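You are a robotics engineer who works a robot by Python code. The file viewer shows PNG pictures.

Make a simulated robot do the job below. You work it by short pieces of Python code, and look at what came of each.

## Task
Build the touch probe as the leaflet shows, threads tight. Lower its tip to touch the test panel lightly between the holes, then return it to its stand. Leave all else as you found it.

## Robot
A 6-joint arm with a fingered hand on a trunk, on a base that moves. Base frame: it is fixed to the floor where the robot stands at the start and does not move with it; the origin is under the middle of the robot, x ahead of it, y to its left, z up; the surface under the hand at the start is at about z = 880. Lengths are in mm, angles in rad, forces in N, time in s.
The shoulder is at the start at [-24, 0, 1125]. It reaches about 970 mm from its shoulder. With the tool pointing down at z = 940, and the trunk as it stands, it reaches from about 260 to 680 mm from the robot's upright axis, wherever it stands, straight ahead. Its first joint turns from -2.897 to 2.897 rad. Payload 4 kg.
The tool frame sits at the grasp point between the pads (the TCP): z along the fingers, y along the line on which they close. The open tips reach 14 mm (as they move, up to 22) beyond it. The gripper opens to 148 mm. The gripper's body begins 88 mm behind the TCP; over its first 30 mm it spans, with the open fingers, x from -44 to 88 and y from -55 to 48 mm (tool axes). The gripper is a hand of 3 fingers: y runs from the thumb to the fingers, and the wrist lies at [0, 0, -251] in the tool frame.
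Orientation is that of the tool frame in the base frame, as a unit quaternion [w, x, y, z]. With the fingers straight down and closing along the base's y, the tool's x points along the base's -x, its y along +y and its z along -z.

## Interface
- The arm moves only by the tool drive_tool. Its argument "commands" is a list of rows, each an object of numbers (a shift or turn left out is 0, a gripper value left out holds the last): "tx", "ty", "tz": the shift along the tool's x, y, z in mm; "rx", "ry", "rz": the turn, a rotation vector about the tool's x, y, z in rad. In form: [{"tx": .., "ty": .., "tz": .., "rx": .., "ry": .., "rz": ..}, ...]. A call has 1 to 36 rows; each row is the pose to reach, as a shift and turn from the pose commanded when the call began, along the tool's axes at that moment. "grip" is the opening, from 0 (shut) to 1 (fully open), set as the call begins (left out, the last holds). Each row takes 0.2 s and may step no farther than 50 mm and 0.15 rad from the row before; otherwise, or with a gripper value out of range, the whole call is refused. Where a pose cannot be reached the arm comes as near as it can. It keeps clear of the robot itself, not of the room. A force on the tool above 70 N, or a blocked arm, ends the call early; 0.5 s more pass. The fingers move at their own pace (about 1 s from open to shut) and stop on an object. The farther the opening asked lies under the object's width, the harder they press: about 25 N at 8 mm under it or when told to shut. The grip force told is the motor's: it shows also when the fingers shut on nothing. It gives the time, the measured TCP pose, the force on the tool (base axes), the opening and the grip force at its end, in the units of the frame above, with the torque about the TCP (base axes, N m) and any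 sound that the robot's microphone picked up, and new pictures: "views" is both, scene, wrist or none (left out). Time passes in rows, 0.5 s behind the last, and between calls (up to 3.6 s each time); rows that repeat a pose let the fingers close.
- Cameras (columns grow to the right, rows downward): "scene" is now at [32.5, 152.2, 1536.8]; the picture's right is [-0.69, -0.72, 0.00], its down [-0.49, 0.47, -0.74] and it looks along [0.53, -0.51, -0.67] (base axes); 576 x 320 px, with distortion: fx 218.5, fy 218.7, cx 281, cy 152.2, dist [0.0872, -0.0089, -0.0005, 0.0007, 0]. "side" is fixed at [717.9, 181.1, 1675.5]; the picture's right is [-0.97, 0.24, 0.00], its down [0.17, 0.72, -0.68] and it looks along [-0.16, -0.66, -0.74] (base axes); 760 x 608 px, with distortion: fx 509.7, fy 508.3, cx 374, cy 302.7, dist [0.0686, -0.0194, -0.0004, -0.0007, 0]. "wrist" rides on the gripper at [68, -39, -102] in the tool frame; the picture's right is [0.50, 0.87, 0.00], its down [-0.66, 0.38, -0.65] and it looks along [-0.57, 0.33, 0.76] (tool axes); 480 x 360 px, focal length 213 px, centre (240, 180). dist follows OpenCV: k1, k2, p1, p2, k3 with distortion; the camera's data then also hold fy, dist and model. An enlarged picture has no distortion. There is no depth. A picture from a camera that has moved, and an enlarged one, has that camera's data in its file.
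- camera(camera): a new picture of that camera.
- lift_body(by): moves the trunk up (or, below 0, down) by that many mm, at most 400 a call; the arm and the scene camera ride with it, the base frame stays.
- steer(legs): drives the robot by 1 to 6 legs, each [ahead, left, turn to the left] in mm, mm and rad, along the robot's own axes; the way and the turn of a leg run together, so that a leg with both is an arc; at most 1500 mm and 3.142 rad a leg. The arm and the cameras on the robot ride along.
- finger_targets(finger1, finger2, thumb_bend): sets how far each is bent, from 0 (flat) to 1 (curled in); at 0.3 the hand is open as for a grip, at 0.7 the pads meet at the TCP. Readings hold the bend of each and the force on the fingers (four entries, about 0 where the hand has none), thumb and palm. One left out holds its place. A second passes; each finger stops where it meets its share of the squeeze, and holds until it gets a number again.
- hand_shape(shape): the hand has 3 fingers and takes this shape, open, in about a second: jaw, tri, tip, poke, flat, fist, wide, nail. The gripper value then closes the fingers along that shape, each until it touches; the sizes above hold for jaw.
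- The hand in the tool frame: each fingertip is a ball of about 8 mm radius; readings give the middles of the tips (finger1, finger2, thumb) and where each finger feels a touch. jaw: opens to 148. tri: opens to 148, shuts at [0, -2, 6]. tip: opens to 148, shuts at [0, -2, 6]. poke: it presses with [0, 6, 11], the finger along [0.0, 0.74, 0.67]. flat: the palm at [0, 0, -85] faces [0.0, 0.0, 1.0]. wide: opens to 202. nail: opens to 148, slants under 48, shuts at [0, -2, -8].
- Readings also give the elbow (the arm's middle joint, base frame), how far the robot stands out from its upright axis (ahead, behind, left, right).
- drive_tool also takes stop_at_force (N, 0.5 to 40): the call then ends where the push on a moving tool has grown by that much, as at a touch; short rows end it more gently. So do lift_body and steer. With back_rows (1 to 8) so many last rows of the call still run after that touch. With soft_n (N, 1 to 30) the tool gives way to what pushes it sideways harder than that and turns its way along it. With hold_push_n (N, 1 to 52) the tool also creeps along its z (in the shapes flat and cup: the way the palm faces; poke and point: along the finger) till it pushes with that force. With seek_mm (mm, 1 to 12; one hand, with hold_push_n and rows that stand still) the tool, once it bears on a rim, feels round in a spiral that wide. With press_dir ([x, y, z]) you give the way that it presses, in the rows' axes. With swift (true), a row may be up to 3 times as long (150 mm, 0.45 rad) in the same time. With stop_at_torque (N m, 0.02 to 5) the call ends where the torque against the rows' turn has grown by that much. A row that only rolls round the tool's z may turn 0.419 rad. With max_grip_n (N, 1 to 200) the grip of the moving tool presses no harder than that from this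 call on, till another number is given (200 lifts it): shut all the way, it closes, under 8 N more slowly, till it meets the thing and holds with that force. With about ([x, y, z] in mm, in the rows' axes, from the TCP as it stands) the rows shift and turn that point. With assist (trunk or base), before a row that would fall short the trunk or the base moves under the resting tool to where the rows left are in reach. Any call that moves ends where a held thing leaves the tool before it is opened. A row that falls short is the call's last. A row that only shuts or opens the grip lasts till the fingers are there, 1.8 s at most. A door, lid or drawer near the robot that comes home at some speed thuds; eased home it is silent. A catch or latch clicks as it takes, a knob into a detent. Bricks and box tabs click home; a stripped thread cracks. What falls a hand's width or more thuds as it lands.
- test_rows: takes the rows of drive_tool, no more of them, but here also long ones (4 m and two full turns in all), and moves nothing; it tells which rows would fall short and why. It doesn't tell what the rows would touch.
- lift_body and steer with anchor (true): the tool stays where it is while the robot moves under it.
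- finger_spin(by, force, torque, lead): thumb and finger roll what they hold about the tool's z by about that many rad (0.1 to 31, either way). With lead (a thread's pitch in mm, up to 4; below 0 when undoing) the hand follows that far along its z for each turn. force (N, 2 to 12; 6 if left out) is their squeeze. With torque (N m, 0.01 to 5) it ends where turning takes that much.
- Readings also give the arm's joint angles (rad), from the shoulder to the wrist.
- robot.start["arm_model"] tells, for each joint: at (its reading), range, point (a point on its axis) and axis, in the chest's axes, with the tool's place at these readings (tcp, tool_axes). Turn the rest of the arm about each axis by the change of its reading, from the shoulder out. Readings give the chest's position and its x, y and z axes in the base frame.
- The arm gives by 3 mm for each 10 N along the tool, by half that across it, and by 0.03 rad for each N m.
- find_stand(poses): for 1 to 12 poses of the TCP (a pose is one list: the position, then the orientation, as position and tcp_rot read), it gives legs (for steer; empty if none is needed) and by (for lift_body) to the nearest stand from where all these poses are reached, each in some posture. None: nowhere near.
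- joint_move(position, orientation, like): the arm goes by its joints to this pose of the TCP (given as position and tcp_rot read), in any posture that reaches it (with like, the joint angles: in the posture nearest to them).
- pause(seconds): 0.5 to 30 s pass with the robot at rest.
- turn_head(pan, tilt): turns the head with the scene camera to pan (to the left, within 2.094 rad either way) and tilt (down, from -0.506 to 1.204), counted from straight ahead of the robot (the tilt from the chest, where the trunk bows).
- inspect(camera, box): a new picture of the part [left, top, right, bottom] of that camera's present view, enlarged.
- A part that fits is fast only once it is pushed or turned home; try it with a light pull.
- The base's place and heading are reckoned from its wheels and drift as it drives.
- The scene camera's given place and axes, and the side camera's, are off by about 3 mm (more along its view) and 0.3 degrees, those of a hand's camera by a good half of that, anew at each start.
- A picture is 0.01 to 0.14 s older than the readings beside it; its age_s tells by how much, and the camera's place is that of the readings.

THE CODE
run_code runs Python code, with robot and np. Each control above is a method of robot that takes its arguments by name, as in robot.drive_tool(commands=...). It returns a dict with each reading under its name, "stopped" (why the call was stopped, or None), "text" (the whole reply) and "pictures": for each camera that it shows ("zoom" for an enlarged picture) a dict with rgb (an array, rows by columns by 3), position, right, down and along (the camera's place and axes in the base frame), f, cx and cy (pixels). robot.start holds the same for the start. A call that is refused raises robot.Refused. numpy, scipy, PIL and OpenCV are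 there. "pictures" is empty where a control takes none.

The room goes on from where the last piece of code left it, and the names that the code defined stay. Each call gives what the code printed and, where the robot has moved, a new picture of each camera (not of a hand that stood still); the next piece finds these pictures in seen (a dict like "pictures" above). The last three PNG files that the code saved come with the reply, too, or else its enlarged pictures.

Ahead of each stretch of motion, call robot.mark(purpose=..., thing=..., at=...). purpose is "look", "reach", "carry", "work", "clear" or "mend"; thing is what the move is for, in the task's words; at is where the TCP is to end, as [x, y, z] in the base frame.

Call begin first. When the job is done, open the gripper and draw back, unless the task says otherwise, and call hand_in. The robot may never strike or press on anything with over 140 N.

Request:
begin()

```text
The code runs in /workdir/runs/start0.
time_s: 0.0
position: [404.0, -154.6, 1144.6]
tcp_rot: [0.001, 0.0, 1.0, 0.0]
wrist_force: [-0.1, -0.2, -0.1]
moment: [-0.03, 0.0, 0.02]
gripper_width: 148.0
grip_force: 0.0
shape: jaw
bend: [0.3, 0.3, 0.3]
finger forces: [0.0, 0.0, 0.1, 0.0, 0.1, 0.1]
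fingertips: [[71.2, 41.0, 6.1], [-71.1, 41.1, 6.2], [0.6, -81.8, 6.0]]
joint angles: [0.379, 0.099, 0.0, 1.712, 0.052, 1.208, -1.965]
elbow: [90.1, -29.1, 1480.9]
trunk travel left (down, up): [-275.0, 42.0]
robot x, y, heading: [1.6, 1.7, 0.002]
stands out: [487.0, 278.0, 361.0, 260.0]
chest position: [-53.9, 0.0, 1129.4]
chest axes: [[0.9912, 0.0, -0.1322], [0.0, 1.0, 0.0], [0.1322, 0.0, 0.9912]]
head pan, tilt: [-0.766, 0.738]
at 0 s; pictures: scene, wrist, side
```

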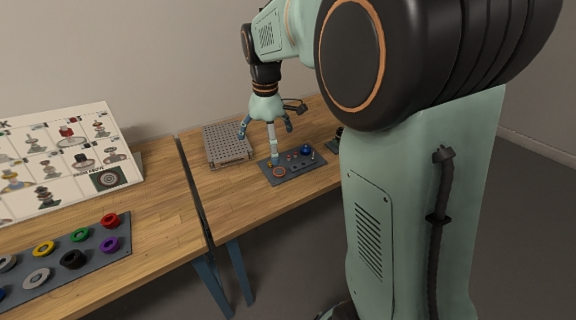

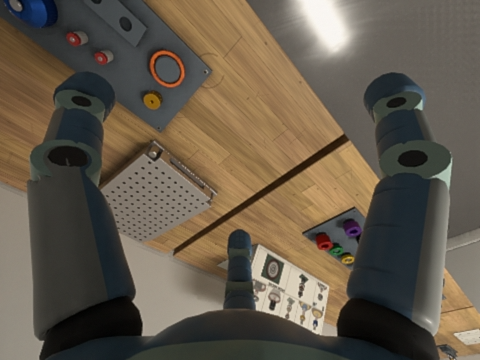

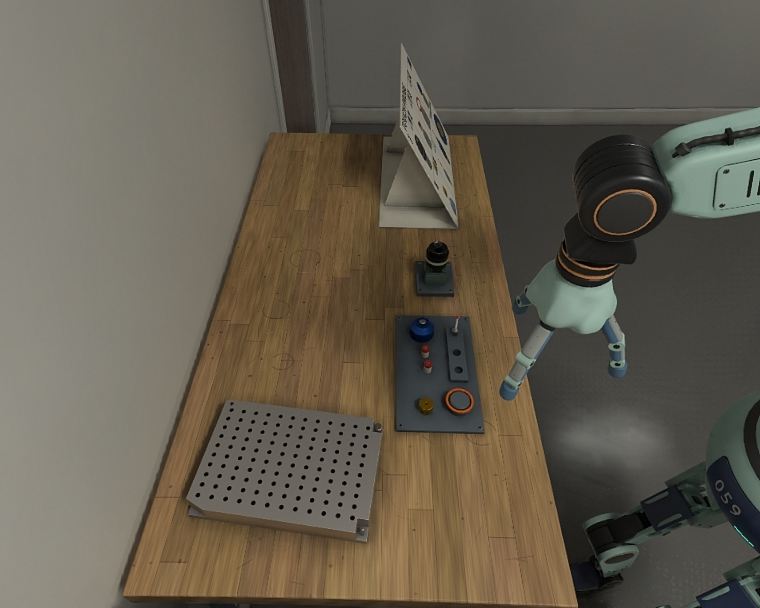

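```python
import json
print(robot.start.keys())
for k,v in robot.start.items():
    if k not in ('pictures','text'): print(k, v)
for k,p in robot.start['pictures'].items():
    print(k, {a:b for a,b in p.items() if a!='rgb'})
r=robot.inspect(camera='side', box=[380,300,500,440])
r=robot.inspect(camera='side', box=[390,220,480,310])
r=robot.inspect(camera='side', box=[360,30,490,240])
```

```text
dict_keys(['stopped', 'text', 'time_s', 'position', 'tcp_rot', 'wrist_force', 'moment', 'gripper_width', 'grip_force', 'shape', 'bend', 'finger forces', 'fingertips', 'joint angles', 'elbow', 'trunk travel left (down, up)', 'robot x, y, heading', 'stands out', 'chest position', 'chest axes', 'head pan, tilt', 'pictures', 'arm_model'])
stopped None
time_s 0.0
position [404.0, -154.6, 1144.6]
tcp_rot [0.001, 0.0, 1.0, 0.0]
wrist_force [-0.1, -0.2, -0.1]
moment [-0.03, 0.0, 0.02]
gripper_width 148.0
grip_force 0.0
shape jaw
bend [0.3, 0.3, 0.3]
finger forces [0.0, 0.0, 0.1, 0.0, 0.1, 0.1]
fingertips [[71.2, 41.0, 6.1], [-71.1, 41.1, 6.2], [0.6, -81.8, 6.0]]
joint angles [0.379, 0.099, 0.0, 1.712, 0.052, 1.208, -1.965]
elbow [90.1, -29.1, 1480.9]
trunk travel left (down, up) [-275.0, 42.0]
robot x, y, heading [1.6, 1.7, 0.002]
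stands out [487.0, 278.0, 361.0, 260.0]
chest position [-53.9, 0.0, 1129.4]
chest axes [[0.9912, 0.0, -0.1322], [0.0, 1.0, 0.0], [0.1322, 0.0, 0.9912]]
head pan, tilt [-0.766, 0.738]
arm_model {'at': [0.37874, 0.09879, 0.0, 1.71217, 0.05236, 1.20777, -1.96507], 'range': [[-2.86234, 2.86234], [-1.46608, 2.05949], [0.0, 0.0], [0.03491, 2.56563], [-2.86234, 2.86234], [-2.00713, 2.00713], [-3.00197, 3.00197]], 'point': [[30.0, 0.0, -167.5], [30.0, 0.0, 0.0], [40.3, -4.1, 111.8], [99.5, -27.7, 368.8], [207.7, -70.7, 379.4], [419.8, -155.1, 323.5], [429.0, -155.1, 254.1]], 'axis': [[0.0, 0.0, -1.0], [0.3698, 0.9291, 0.0], [0.0, 0.0, 0.0], [0.3698, 0.9291, 0.0], [0.9024, -0.3592, -0.2379], [0.3809, 0.9232, 0.0508], [0.1322, 0.0, -0.9912]], 'slides': [False, False, False, False, False, False, False], 'tcp': [452.9, -155.1, 75.1], 'tool_axes': [[-0.9912, 0.0, -0.1322], [0.0, 1.0, 0.0], [0.1322, 0.0, -0.9912]]}
scene {'position': array([  32.5,  152.2, 1536.8]), 'right': array([-0.6929, -0.7211,  0.    ]), 'down': array([-0.4855,  0.4665, -0.7394]), 'along': array([ 0.5331, -0.5123, -0.6733]), 'f': 218.5, 'cx': 281.0, 'cy': 152.2, 'fy': 218.7, 'dist': array([ 0.0872, -0.0089, -0.0005,  0.0007,  0.    ]), 'model': 'radial', 'age_s': 0.037}
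wrist {'position': array([ 337. , -194.8, 1246.6]), 'right': array([-5.002e-01,  8.659e-01, -7.000e-04]), 'down': array([0.655 , 0.3788, 0.6538]), 'along': array([ 0.5664,  0.3265, -0.7566]), 'f': 212.7, 'cx': 240.0, 'cy': 180.0, 'age_s': 0.034}
side {'position': array([ 717.9,  181.1, 1675.5]), 'right': array([-0.9717,  0.2361,  0.    ]), 'down': array([ 0.1742,  0.7169, -0.6751]), 'along': array([-0.1594, -0.656 , -0.7377]), 'f': 509.7, 'cx': 374.0, 'cy': 302.7, 'fy': 508.3, 'dist': array([ 0.0686, -0.0194, -0.0004, -0.0007,  0.    ]), 'model': 'radial', 'age_s': 0.029}
at 0 s; pictures: 002_zoom.png, 003_zoom.png, 004_zoom.png
```

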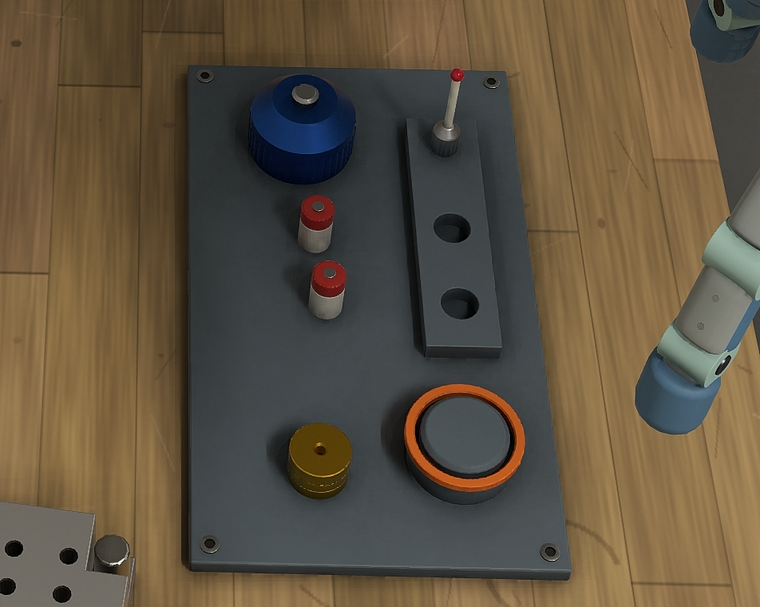

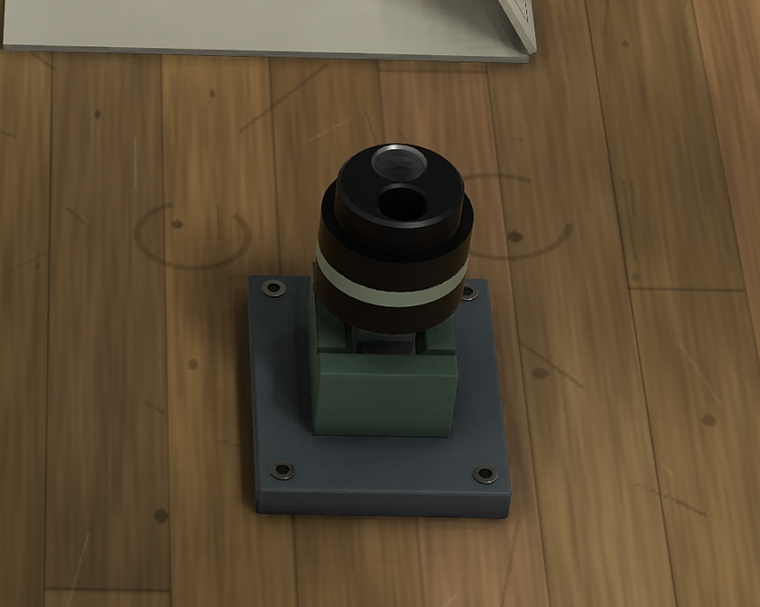

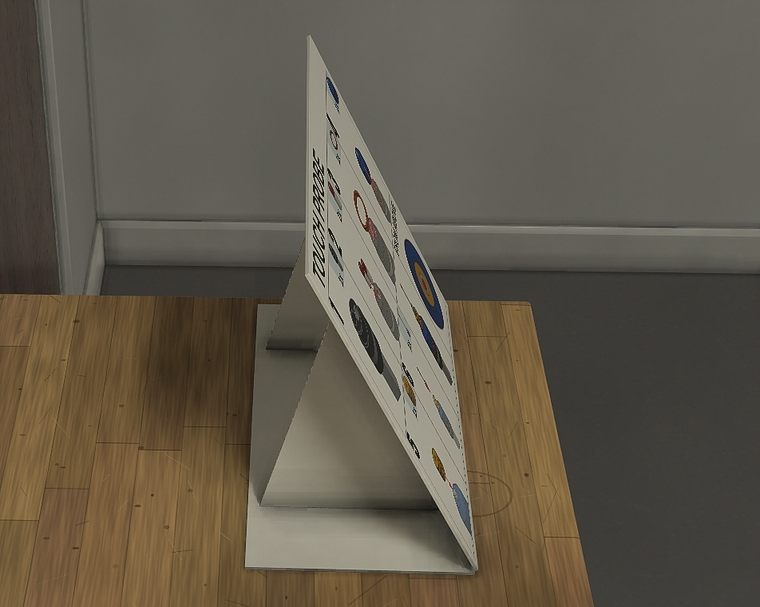

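```python
import cv2
from PIL import Image
from scipy.spatial.transform import Rotation as Rot
def ray(p,u,v):
    fx=p['f']; fy=p.get('fy',fx)
    if 'dist' in p and p['dist'] is not None:
        K=np.array([[fx,0,p['cx']],[0,fy,p['cy']],[0,0,1.]])
        x,y=cv2.undistortPoints(np.array([[[u,v]]],float),K,np.array(p['dist'],float))[0,0]
    else:
        x=(u-p['cx'])/fx; y=(v-p['cy'])/fy
    d=np.array(p['along'])+x*np.array(p['right'])+y*np.array(p['down'])
    return np.array(p['position'],float), d/np.linalg.norm(d)
def onz(p,u,v,z):
    o,d=ray(p,u,v); return o+d*(z-o[2])/d[2]
def proj(p,X):
    X=np.atleast_2d(np.array(X,float))-p['position']
    c=np.stack([X@p['right'],X@p['down'],X@p['along']],1)
    fx=p['f']; fy=p.get('fy',fx)
    K=np.array([[fx,0,p['cx']],[0,fy,p['cy']],[0,0,1.]])
    d=np.array(p['dist'],float) if p.get('dist') is not None else np.zeros(5)
    return cv2.projectPoints(c,np.zeros(3),np.zeros(3),K,d)[0][:,0]
def tri(*obs):
    A=np.zeros((3,3)); b=np.zeros(3); rs=[]
    for p,u,v in obs:
        o,d=ray(p,u,v); M=np.eye(3)-np.outer(d,d); A+=M; b+=M@o; rs.append((o,M))
    X=np.linalg.solve(A,b)
    return X,[round(float(np.linalg.norm(M@(X-o))),2) for o,M in rs]
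np.set_printoptions(precision=2,suppress=True)
S=robot.start['pictures']['side']
for n,(u,v) in dict(tray1=(395,431),tray2=(484,433),tray3=(396,316),tray4=(470,317),stand=(434,285),leaf1=(380,226),leaf2=(458,227),leaf3=(384,137),leaf4=(447,137),tab1=(124,596),tab2=(577,606),tab3=(478,135),tab4=(270,133),pan1=(188,515),pan2=(367,541),pan3=(382,430),pan4=(226,410)).items():
    print(n,onz(S,u,v,880))
r=robot.inspect(camera='scene', box=[0,90,160,240])
r=robot.inspect(camera='scene', box=[190,110,350,200])
r=robot.inspect(camera='side', box=[170,380,400,560])
```

```text
tray1 [ 581.56 -227.49  880.  ]
tray2 [ 435.08 -188.68  880.  ]
tray3 [ 510.66 -479.27  880.  ]
tray4 [ 363.44 -440.75  880.  ]
stand [ 406.31 -546.4   880.  ]
leaf1 [ 471.4  -771.01  880.  ]
leaf2 [ 287.49 -721.87  880.  ]
leaf3 [  358.21 -1172.3    880.  ]
leaf4 [  176.08 -1126.96   880.  ]
tab1 [1002.98  -80.63  880.  ]
tab2 [411.54  76.81 880.  ]
tab3 [   82.94 -1114.84   880.  ]
tab4 [  685.72 -1272.57   880.  ]
pan1 [ 921.68 -169.03  880.  ]
pan2 [668.07 -66.99 880.  ]
pan3 [ 602.74 -234.55  880.  ]
pan4 [ 859.73 -338.24  880.  ]
at 0 s; pictures: 005_zoom.png, 006_zoom.png, 007_zoom.png
```

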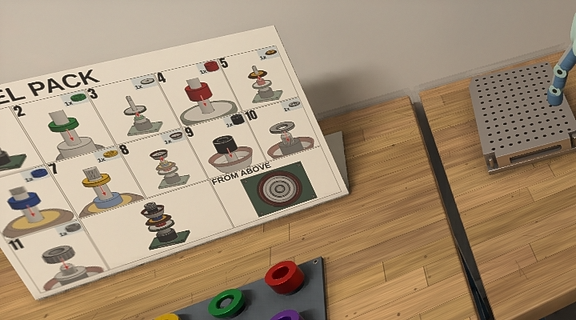

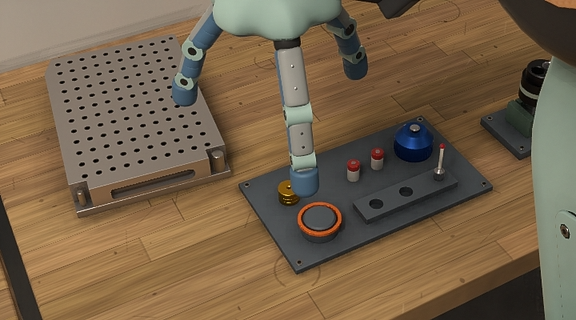

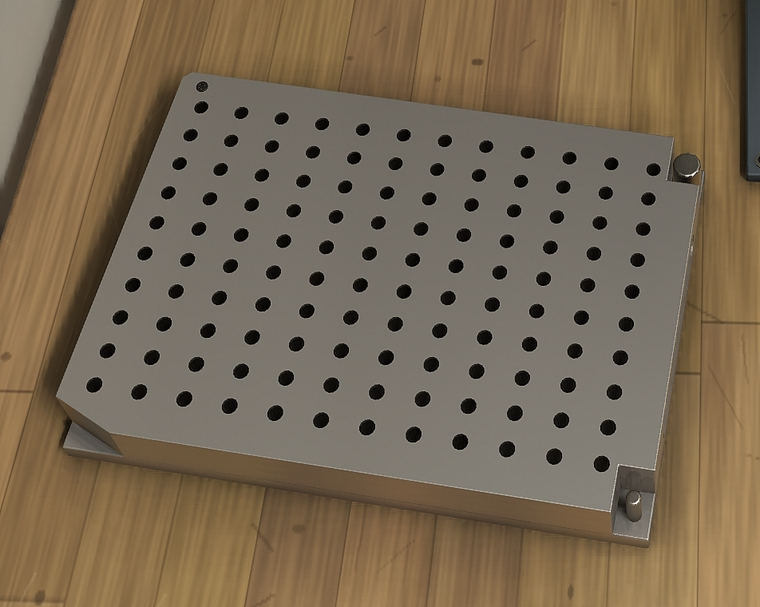

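```python
zs=[]
for box in ([385,35,465,135],[385,90,465,190],[390,140,470,240]):
    r=robot.inspect(camera='side', box=box); zs.append(r['pictures']['zoom'])
for z in zs: print({a:b for a,b in z.items() if a!='rgb'}, z['rgb'].shape)
```

```text
{'position': array([ 717.9,  181.1, 1675.5]), 'right': array([-0.97,  0.24,  0.  ]), 'down': array([ 0.17,  0.72, -0.68]), 'along': array([-0.16, -0.66, -0.74]), 'f': 3184.2, 'cx': 63.9, 'cy': 1647.5, 'age_s': 0.029} (607, 760, 3)
{'position': array([ 717.9,  181.1, 1675.5]), 'right': array([-0.97,  0.24,  0.  ]), 'down': array([ 0.17,  0.72, -0.68]), 'along': array([-0.16, -0.66, -0.74]), 'f': 3143.1, 'cx': 67.0, 'cy': 1299.7, 'age_s': 0.029} (607, 760, 3)
{'position': array([ 717.9,  181.1, 1675.5]), 'right': array([-0.97,  0.24,  0.  ]), 'down': array([ 0.17,  0.72, -0.68]), 'along': array([-0.16, -0.66, -0.74]), 'f': 3115.6, 'cx': 38.8, 'cy': 989.8, 'age_s': 0.029} (607, 760, 3)
at 0 s; pictures: 008_zoom.png, 009_zoom.png, 010_zoom.png
```

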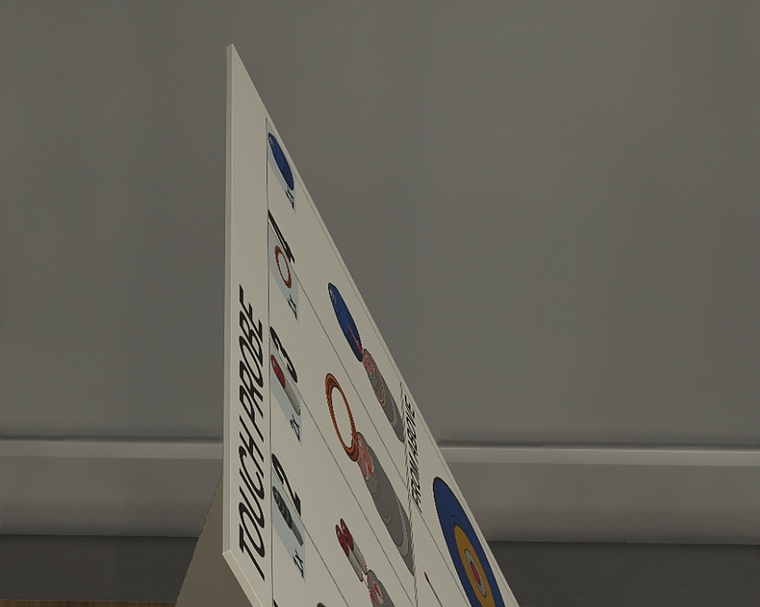

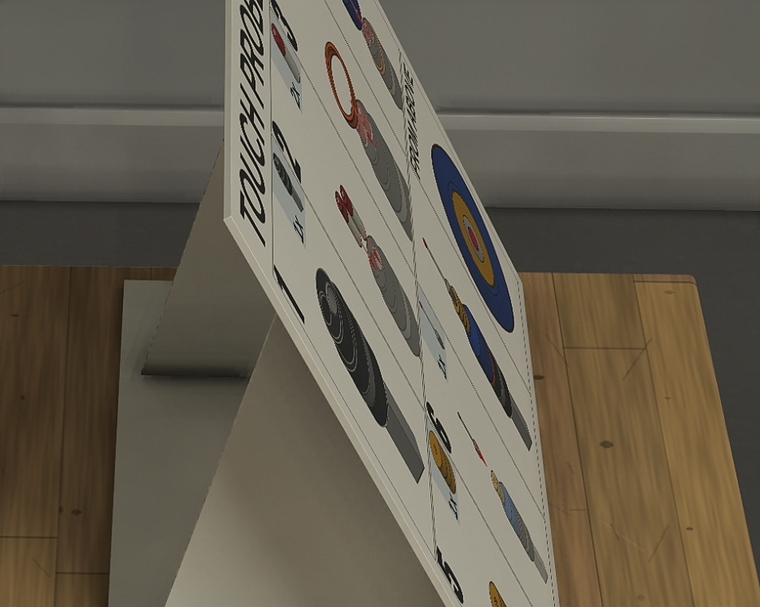

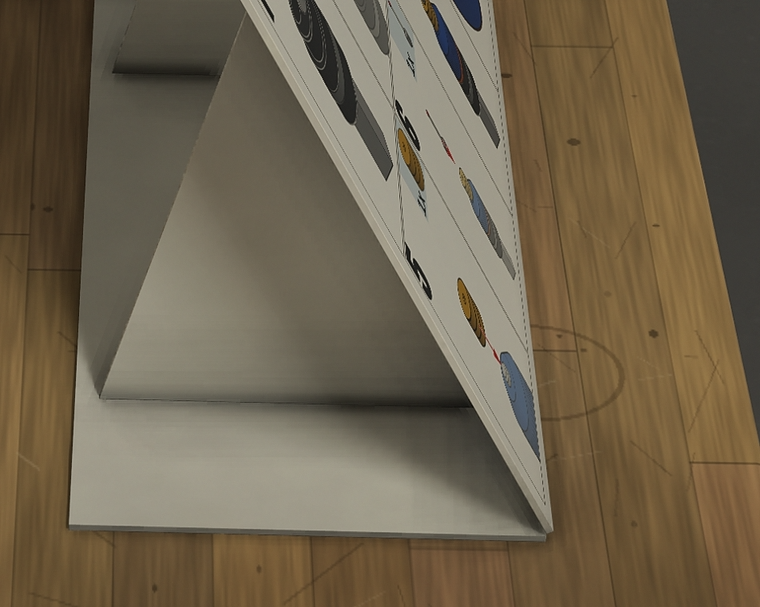

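```python
def dirs(p,u,v): return ray(p,u,v)[1]
D=[dirs(zs[1],232,217),dirs(zs[0],233,45),dirs(zs[1],522,280),dirs(zs[2],553,530)] # TL,TR,BR,BL
# parallelogram: a TL + c BR = b TR + d BL
BL=onz(zs[2],553,530,884)
o=S['position']; d=np.linalg.norm(BL-o)
abc=np.linalg.solve(np.stack([D[0],-D[1],D[2]],1),d*D[3])
TL,TR,BR=[o+abc[i]*D[i] for i in range(3)]
print(TL,TR,BR,BL,np.linalg.norm(TR-TL),np.linalg.norm(BL-TL))
W,H=1400,int(1400*np.linalg.norm(BL-TL)/np.linalg.norm(TR-TL))
uu,vv=np.meshgrid(np.linspace(0,1,W),np.linspace(0,1,H))
P=TL+uu[...,None]*(TR-TL)+vv[...,None]*(BL-TL)
acc=np.zeros((H,W,3)); wt=np.zeros((H,W,1))
for z in zs:
    q=proj(z,P.reshape(-1,3)).reshape(H,W,2).astype(np.float32)
    im=cv2.remap(z['rgb'],q[...,0],q[...,1],cv2.INTER_CUBIC)
    m=((q[...,0]>1)&(q[...,0]<758)&(q[...,1]>1)&(q[...,1]<605))[...,None]
    acc+=im*m; wt+=m
out=np.clip(acc/np.maximum(wt,1)*1.5,0,255).astype(np.uint8)
Image.fromarray(out).save('leaf.png')
```

```text
[ 430.08 -766.78 1137.83] [  315.92 -1170.53  1139.9 ] [  175.19 -1119.3    886.07] [ 289.35 -715.55  884.  ] 419.5858347700707 294.72275893779187
at 0 s; pictures: leaf.png
```

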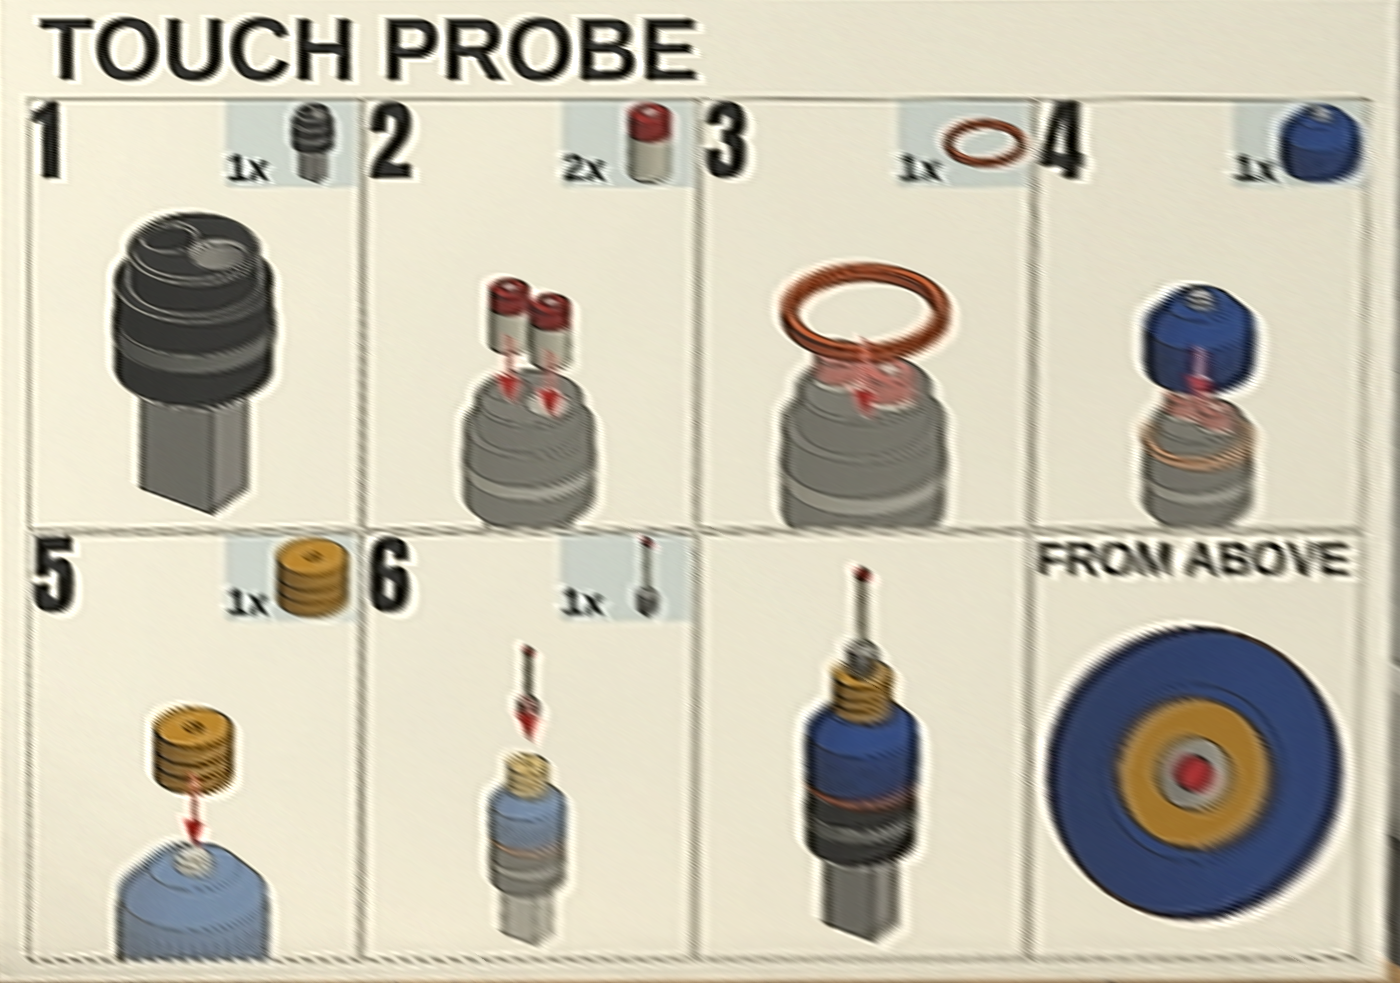

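```python
Z={}
def zoom(name,cam,box):
    r=robot.inspect(camera=cam, box=[float(b) for b in box]); Z[name]=r['pictures']['zoom']; return Z[name]
zoom('w0a','wrist',[110,30,230,130]); zoom('w0b','wrist',[0,0,150,100]); zoom('c0','scene',[250,135,346,188])
for k in Z: print(k,Z[k]['f'],Z[k]['rgb'].shape)
print(onz(S,580,580,80),onz(S,610,545,250),onz(S,720,470,800))
```

```text
w0a 765.9 (360, 480, 3)
w0b 680.8 (360, 480, 3)
c0 1319.3 (320, 576, 3)
[ 63.44 -82.63  80.  ] [  16.26 -110.96  250.  ] [ 34.41 -67.81 800.  ]
at 0 s; pictures: 011_zoom.png, 012_zoom.png, 013_zoom.png
```

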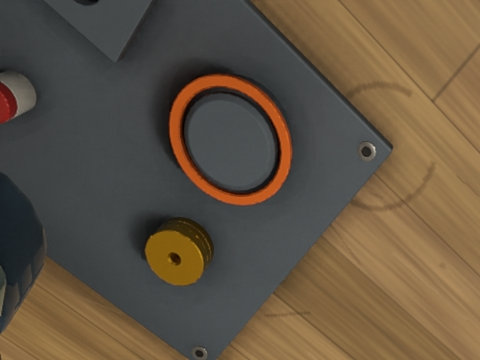

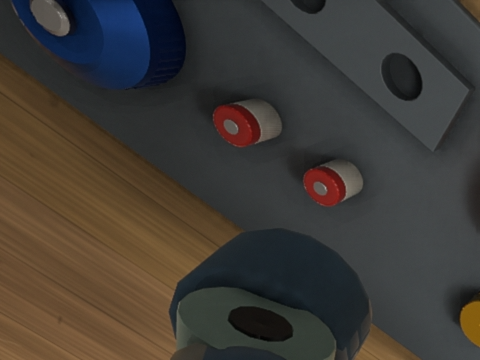

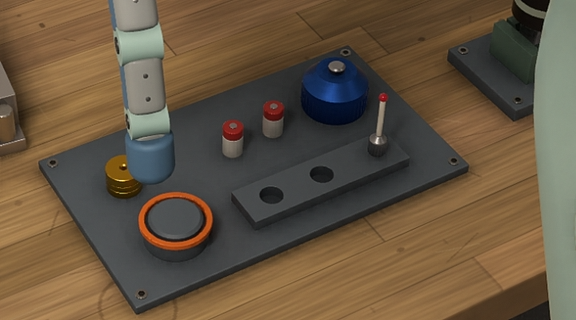

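```python
zoom('s0','side',[380,300,500,440]); zoom('s1','side',[390,220,480,310])
s0=Z['s0'];c0=Z['c0'];wa=Z['w0a'];wb=Z['w0b']
pts=dict(
 gold=[(s0,320,449),(c0,123,168),(wa,174.5,259)],
 ring=[(s0,464.5,437),(c0,176,220),(wa,231,139)],
 b1=[(s0,329.5,272.5),(c0,233,124.5),(wb,320,188)],
 b2=[(s0,318,207),(c0,273.5,104.5),(wb,230.5,127)],
 cap=[(s0,305,93),(c0,337,65.5),(wb,48,14)],
 ruby=[(s0,457.5,74.5),(c0,383.5,97)],
 scr1=[(s0,550,551),(c0,141,293.5),(wa,367.5,151)],
 scr2=[(s0,209.5,543),(c0,52.5,162),(wa,200,353)],
 scr3=[(s0,205,75.5),(c0,346,51.5)],
 scr4=[(s0,491.5,81.5),(c0,454,160.5)],
 h1=[(s0,459.5,303),(c0,271,195),(wb,402,76)],
 h2=[(s0,451.5,228),(c0,321.5,174)],
 st1=[(Z['s1'],283,470),(c0,463,49.5)],
 st2=[(Z['s1'],485,473),(c0,518,99.5)],
)
for k,o in pts.items():
    print(k,*tri(*o), tri(*o[:2])[0])
```

```text
gold [ 519.3  -254.11  902.99] [0.4, 1.45, 1.53] [ 518.74 -254.95  901.48]
ring [ 460.19 -247.55  900.83] [0.97, 1.32, 0.78] [ 459.85 -248.    900.16]
b1 [ 491.28 -331.45  910.82] [1.07, 1.4, 1.01] [ 490.85 -332.    909.99]
b2 [ 485.52 -366.09  911.12] [1.49, 1.5, 0.96] [ 485.1  -366.45  910.44]
cap [ 475.08 -420.76  921.55] [1.2, 1.23, 1.0] [ 474.63 -421.13  920.87]
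ruby [ 414.41 -396.71  944.74] [1.21, 1.21] [ 414.41 -396.71  944.74]
scr1 [ 440.35 -197.8   886.1 ] [0.3, 1.46, 1.23] [ 439.95 -198.8   884.76]
scr2 [ 570.35 -232.95  886.44] [0.41, 1.41, 1.29] [ 570.07 -233.87  884.84]
scr3 [ 505.85 -470.87  885.79] [1.32, 1.32] [ 505.85 -470.87  885.79]
scr4 [ 375.69 -435.84  885.47] [1.42, 1.42] [ 375.69 -435.84  885.47]
h1 [ 437.23 -314.05  893.77] [0.72, 1.12, 0.87] [ 436.8 -314.5  893.2]
h2 [ 426.39 -353.41  893.26] [1.09, 1.09] [ 426.39 -353.41  893.26]
st1 [ 442.27 -532.21  890.4 ] [1.49, 1.49] [ 442.27 -532.21  890.4 ]
st2 [ 380.06 -516.32  889.7 ] [1.42, 1.42] [ 380.06 -516.32  889.7 ]
at 0 s; pictures: 014_zoom.png, 015_zoom.png
```

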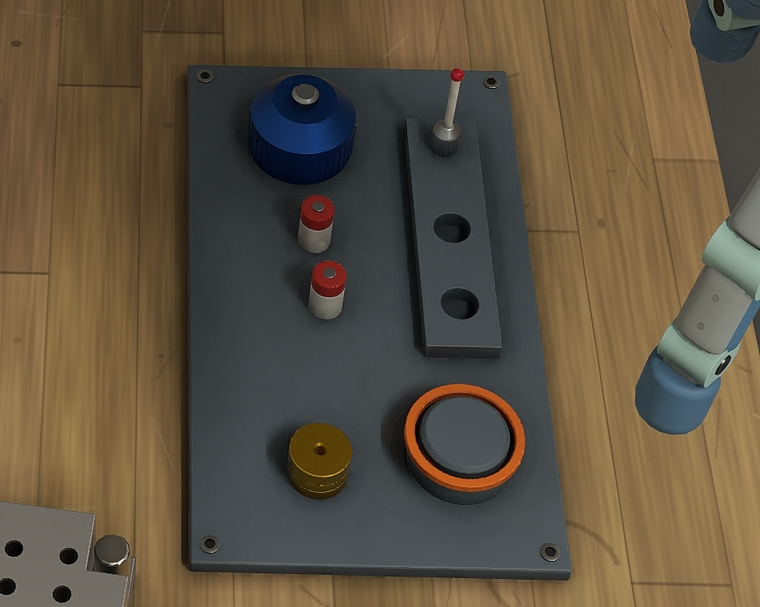

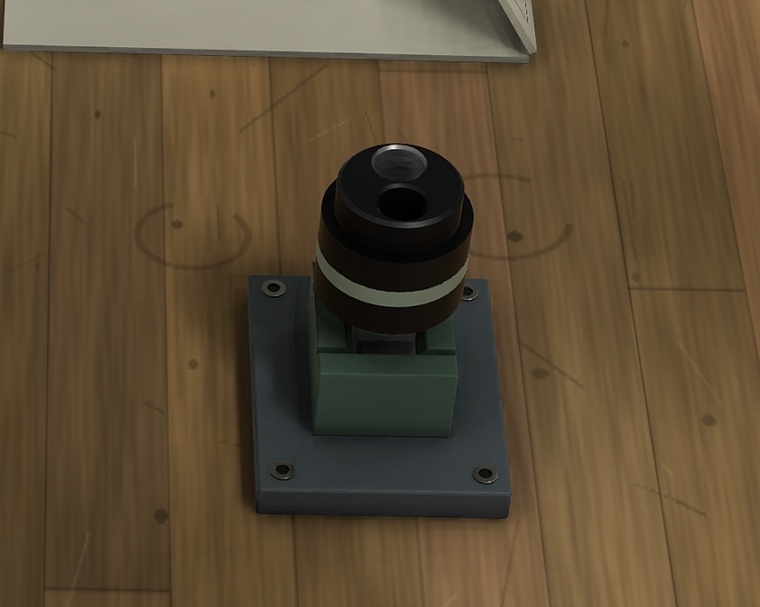

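```python
AM=robot.start['arm_model']
def Rq(q): return Rot.from_quat([q[1],q[2],q[3],q[0]]).as_matrix()
def qR(R):
    q=Rot.from_matrix(R).as_quat(); return [float(q[3]),float(q[0]),float(q[1]),float(q[2])]
def Rz(a): return Rot.from_rotvec([0,0,a]).as_matrix()
R0=np.diag([-1.,1,-1])
def Rdown(yaw_deg): return Rz(np.radians(yaw_deg))@R0
def fk(q,chest_p,chest_ax):
    R=np.eye(3); t=np.zeros(3); pts=[]
    for i in range(7):
        ax=np.array(AM['axis'][i]); p=np.array(AM['point'][i]); pts.append(R@p+t)
        if np.linalg.norm(ax)<.5: continue
        Ri=Rot.from_rotvec(ax/np.linalg.norm(ax)*(q[i]-AM['at'][i])).as_matrix()
        t=R@(p-Ri@p)+t; R=R@Ri
    C=np.array(chest_ax).T
    P=C@(R@np.array(AM['tcp'])+t)+chest_p
    return P, C@R@np.array(AM['tool_axes']).T, [C@x+chest_p for x in pts]
from scipy.optimize import least_squares
def ik(P,R,q0,cp,ca):
    idx=[0,1,3,4,5,6]
    def f(x):
        q=np.zeros(7); q[idx]=x
        p,r,_=fk(q,cp,ca)
        return np.r_[(p-P),300*Rot.from_matrix(r@R.T).as_rotvec()]
    s=least_squares(f,np.array(q0)[idx]); q=np.zeros(7); q[idx]=s.x
    return q,np.abs(s.fun).max()
st=robot.start
print(fk(st['joint angles'],np.array(st['chest position']),st['chest axes'])[:2])
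def Rside(head_deg,up=1):
    h=np.radians(head_deg); z=np.array([np.cos(h),np.sin(h),0]); x=np.array([0,0,up*1.]); return np.stack([x,np.cross(z,x),z],1)
cp=np.array(st['chest position'])+[-60,-300,0]
for n,P,R,q0 in [('b1',[491,-331,912],Rdown(20),None),('gold',[519,-254,900],Rdown(-15),None),('stand',[403,-553,1000],Rdown(-15),None),('standhi',[403,-553,1090],Rdown(-15),None),
   ('side',[403,-553,975],Rside(-27,1),[.5,.8,0,2.2,0,-1.5,0]),('side-',[403,-553,975],Rside(-27,-1),[.5,.8,0,2.2,0,-1.5,0]),('panel',[680,-190,1020],Rside(8,-1),[0,.8,0,1.8,0,-1,0])]:
    q,e=ik(np.array(P,float),R,q0 or st['joint angles'],cp,st['chest axes']); print(n,q,round(e,2))
```

```text
(array([ 404.87, -155.29, 1143.93]), array([[-1.,  0., -0.],
       [ 0.,  1., -0.],
       [ 0., -0., -1.]]))
b1 [ 0.05  0.65  0.    1.51  0.01  0.85 -1.98] 0.0
gold [-0.08  0.74  0.    1.37 -0.01  0.9  -1.22] 0.0
stand [ 0.5   0.48  0.    1.57  0.08  0.97 -1.85] 0.0
standhi [ 0.51  0.39  0.    1.45  0.07  1.19 -1.84] 0.0
side [ 0.46  0.8   0.    2.4   0.02 -1.75  1.63] 0.0
side- [ 0.46  0.8   0.    2.4   0.02 -1.75 -1.51] 0.0
panel [-0.14  0.83  0.    1.7   0.   -1.09 -1.59] 0.0
at 0 s; pictures: none, as the robot has not moved
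```

```python
def show(r,keys=('stopped','time_s','position','tcp_rot','wrist_force','moment','gripper_width','grip_force','bend','finger forces','fingertips','joint angles','robot x, y, heading')):
    global last
    last=r
    for k in keys:
        if k in r: print(k,r[k],end='; ')
    print()
robot.mark(purpose='reach',thing='first battery cell',at=[344,-455,1145])
r=robot.steer(legs=[[-60,-300,0]]); print(r['text']); last=r
```

```text
time_s: 3.3
position: [343.9, -453.5, 1143.6]
tcp_rot: [0.0, 0.002, 1.0, 0.0]
wrist_force: [0.0, 0.2, -0.5]
moment: [-0.01, -0.01, 0.02]
gripper_width: 148.0
grip_force: 0.1
shape: jaw
bend: [0.3, 0.3, 0.3]
finger forces: [0.0, 0.1, 0.0, 0.1, 0.1, 0.1]
fingertips: [[71.2, 41.0, 6.1], [-71.1, 41.1, 6.2], [0.6, -81.8, 6.0]]
joint angles: [0.379, 0.099, 0.0, 1.712, 0.052, 1.208, -1.965]
elbow: [32.6, -324.3, 1480.8]
trunk travel left (down, up): [-275.0, 42.0]
robot x, y, heading: [-59.8, -299.3, -0.007]
stands out: [488.0, 278.0, 361.0, 260.0]
chest position: [-114.2, -297.7, 1130.1]
chest axes: [[0.9912, -0.0029, -0.1325], [0.0029, 1.0, -0.0004], [0.1325, 0.0, 0.9912]]
head pan, tilt: [-0.766, 0.738]
at 3 s; pictures: scene, wrist, side
```

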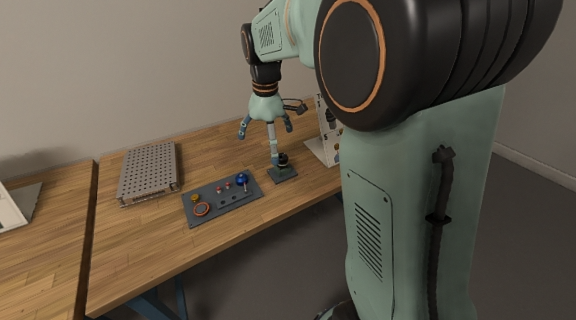

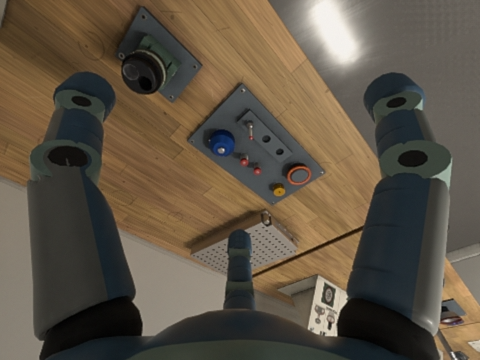

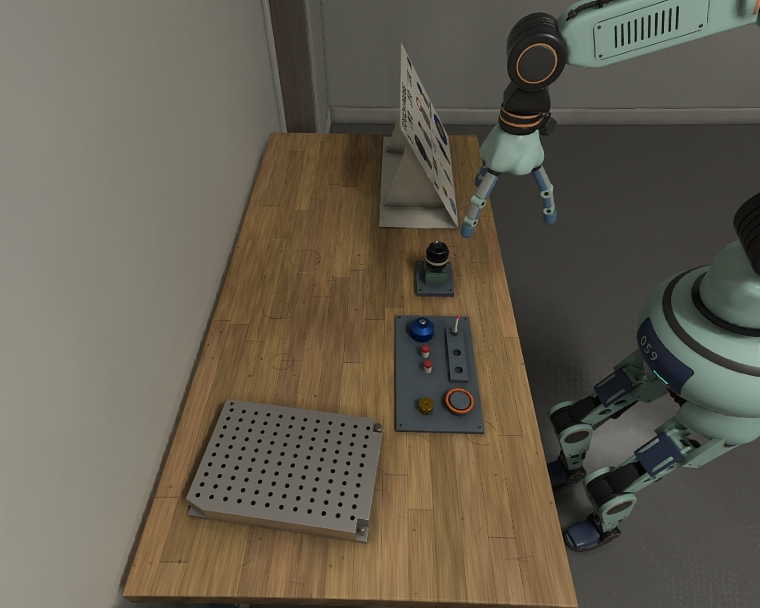

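```python
RD={}
def zoomat(name,cam,X,k=6.0,base=None):
    p=base or robot.camera(camera=cam)['pictures'][cam]
    h,w=p['rgb'].shape[:2]; u,v=proj(p,X)[0]
    bw,bh=w/k,h/k
    l=min(max(u-bw/2,0),w-bw); t=min(max(v-bh/2,0),h-bh)
    z=zoom(name,cam,[l,t,l+bw,t+bh]); RD[name]=dict(last); return z
def save(names,fn,scale=1.0,gamma=1.0,cols=None):
    ims=[Z[n]['rgb'] if isinstance(n,str) else n for n in names]
    ims=[(255*(i/255.)**gamma).astype(np.uint8) for i in ims]
    ims=[cv2.resize(i,None,fx=scale,fy=scale,interpolation=cv2.INTER_CUBIC) for i in ims]
    H=max(i.shape[0] for i in ims); ims=[np.pad(i,((0,H-i.shape[0]),(0,0),(0,0))) for i in ims]
    Image.fromarray(np.concatenate(ims,1)).save(fn)
zoomat('w1s','wrist',[403,-553,950],5,seen['wrist']); zoomat('w1t','wrist',[470,-340,900],3,seen['wrist'])
zoomat('c1s','scene',[403,-553,930],6,seen['scene']); zoomat('c1t','scene',[470,-335,900],6,seen['scene'])
save(['w1s'],'a.png',2,0.6); save(['w1t'],'b.png',2,0.8); save(['c1s'],'c.png',2,0.6)
```

```text
at 3 s; pictures: a.png, b.png, c.png
```

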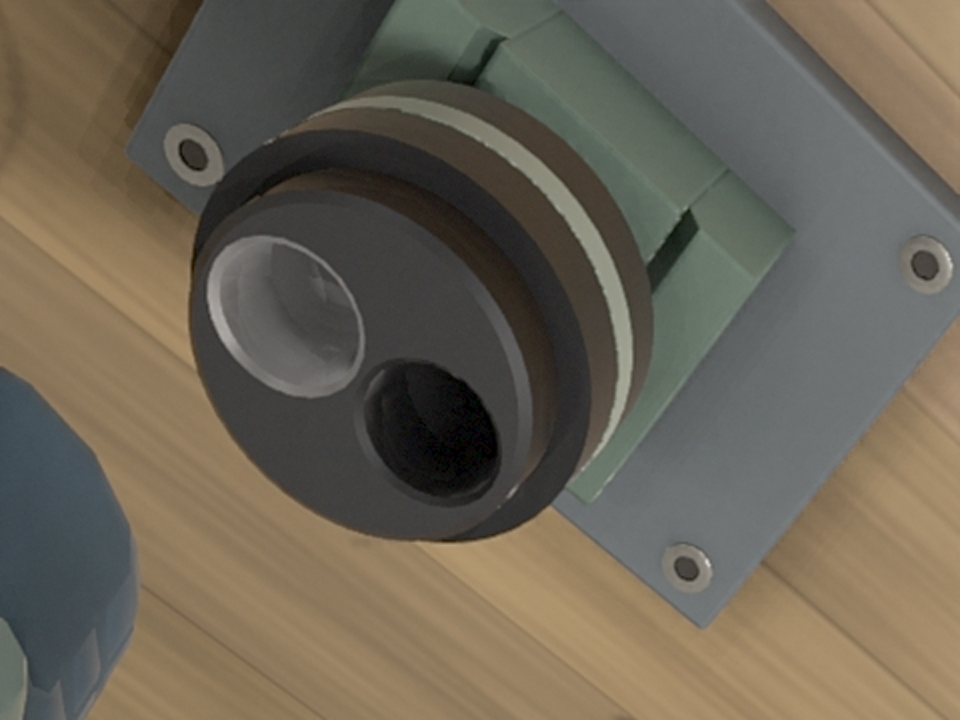

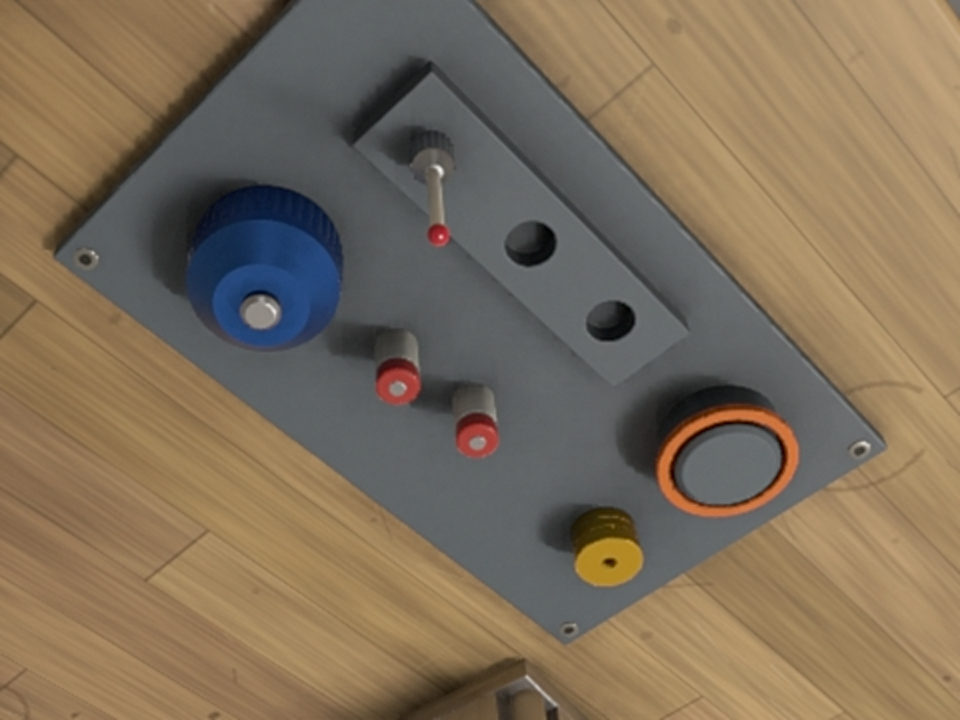

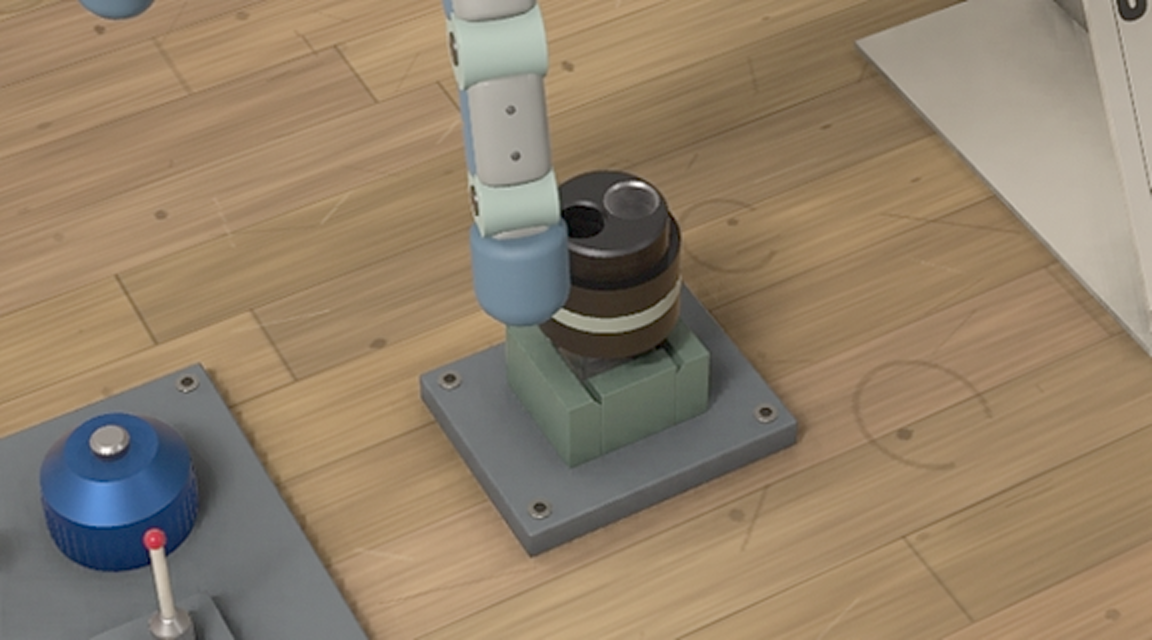

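```python
zoomat('s1s','side',[403,-553,940],6,seen['side'])
save(['c1t'],'a.png',2,0.8); save(['s1s'],'b.png',2,0.55)
zoomat('s1h','side',[344,-453,1160],5,seen['side']); 
im=Z['s1h']['rgb'].copy()
def tips(r):
    return np.array(r['position'])+np.array(r['fingertips'])@Rq(r['tcp_rot']).T
for q in proj(Z['s1h'],tips(last)): cv2.circle(im,tuple(int(x) for x in q),3,(255,0,0),-1)
save([im],'c.png',1.5)
```

```text
at 3 s; pictures: a.png, b.png, c.png
```

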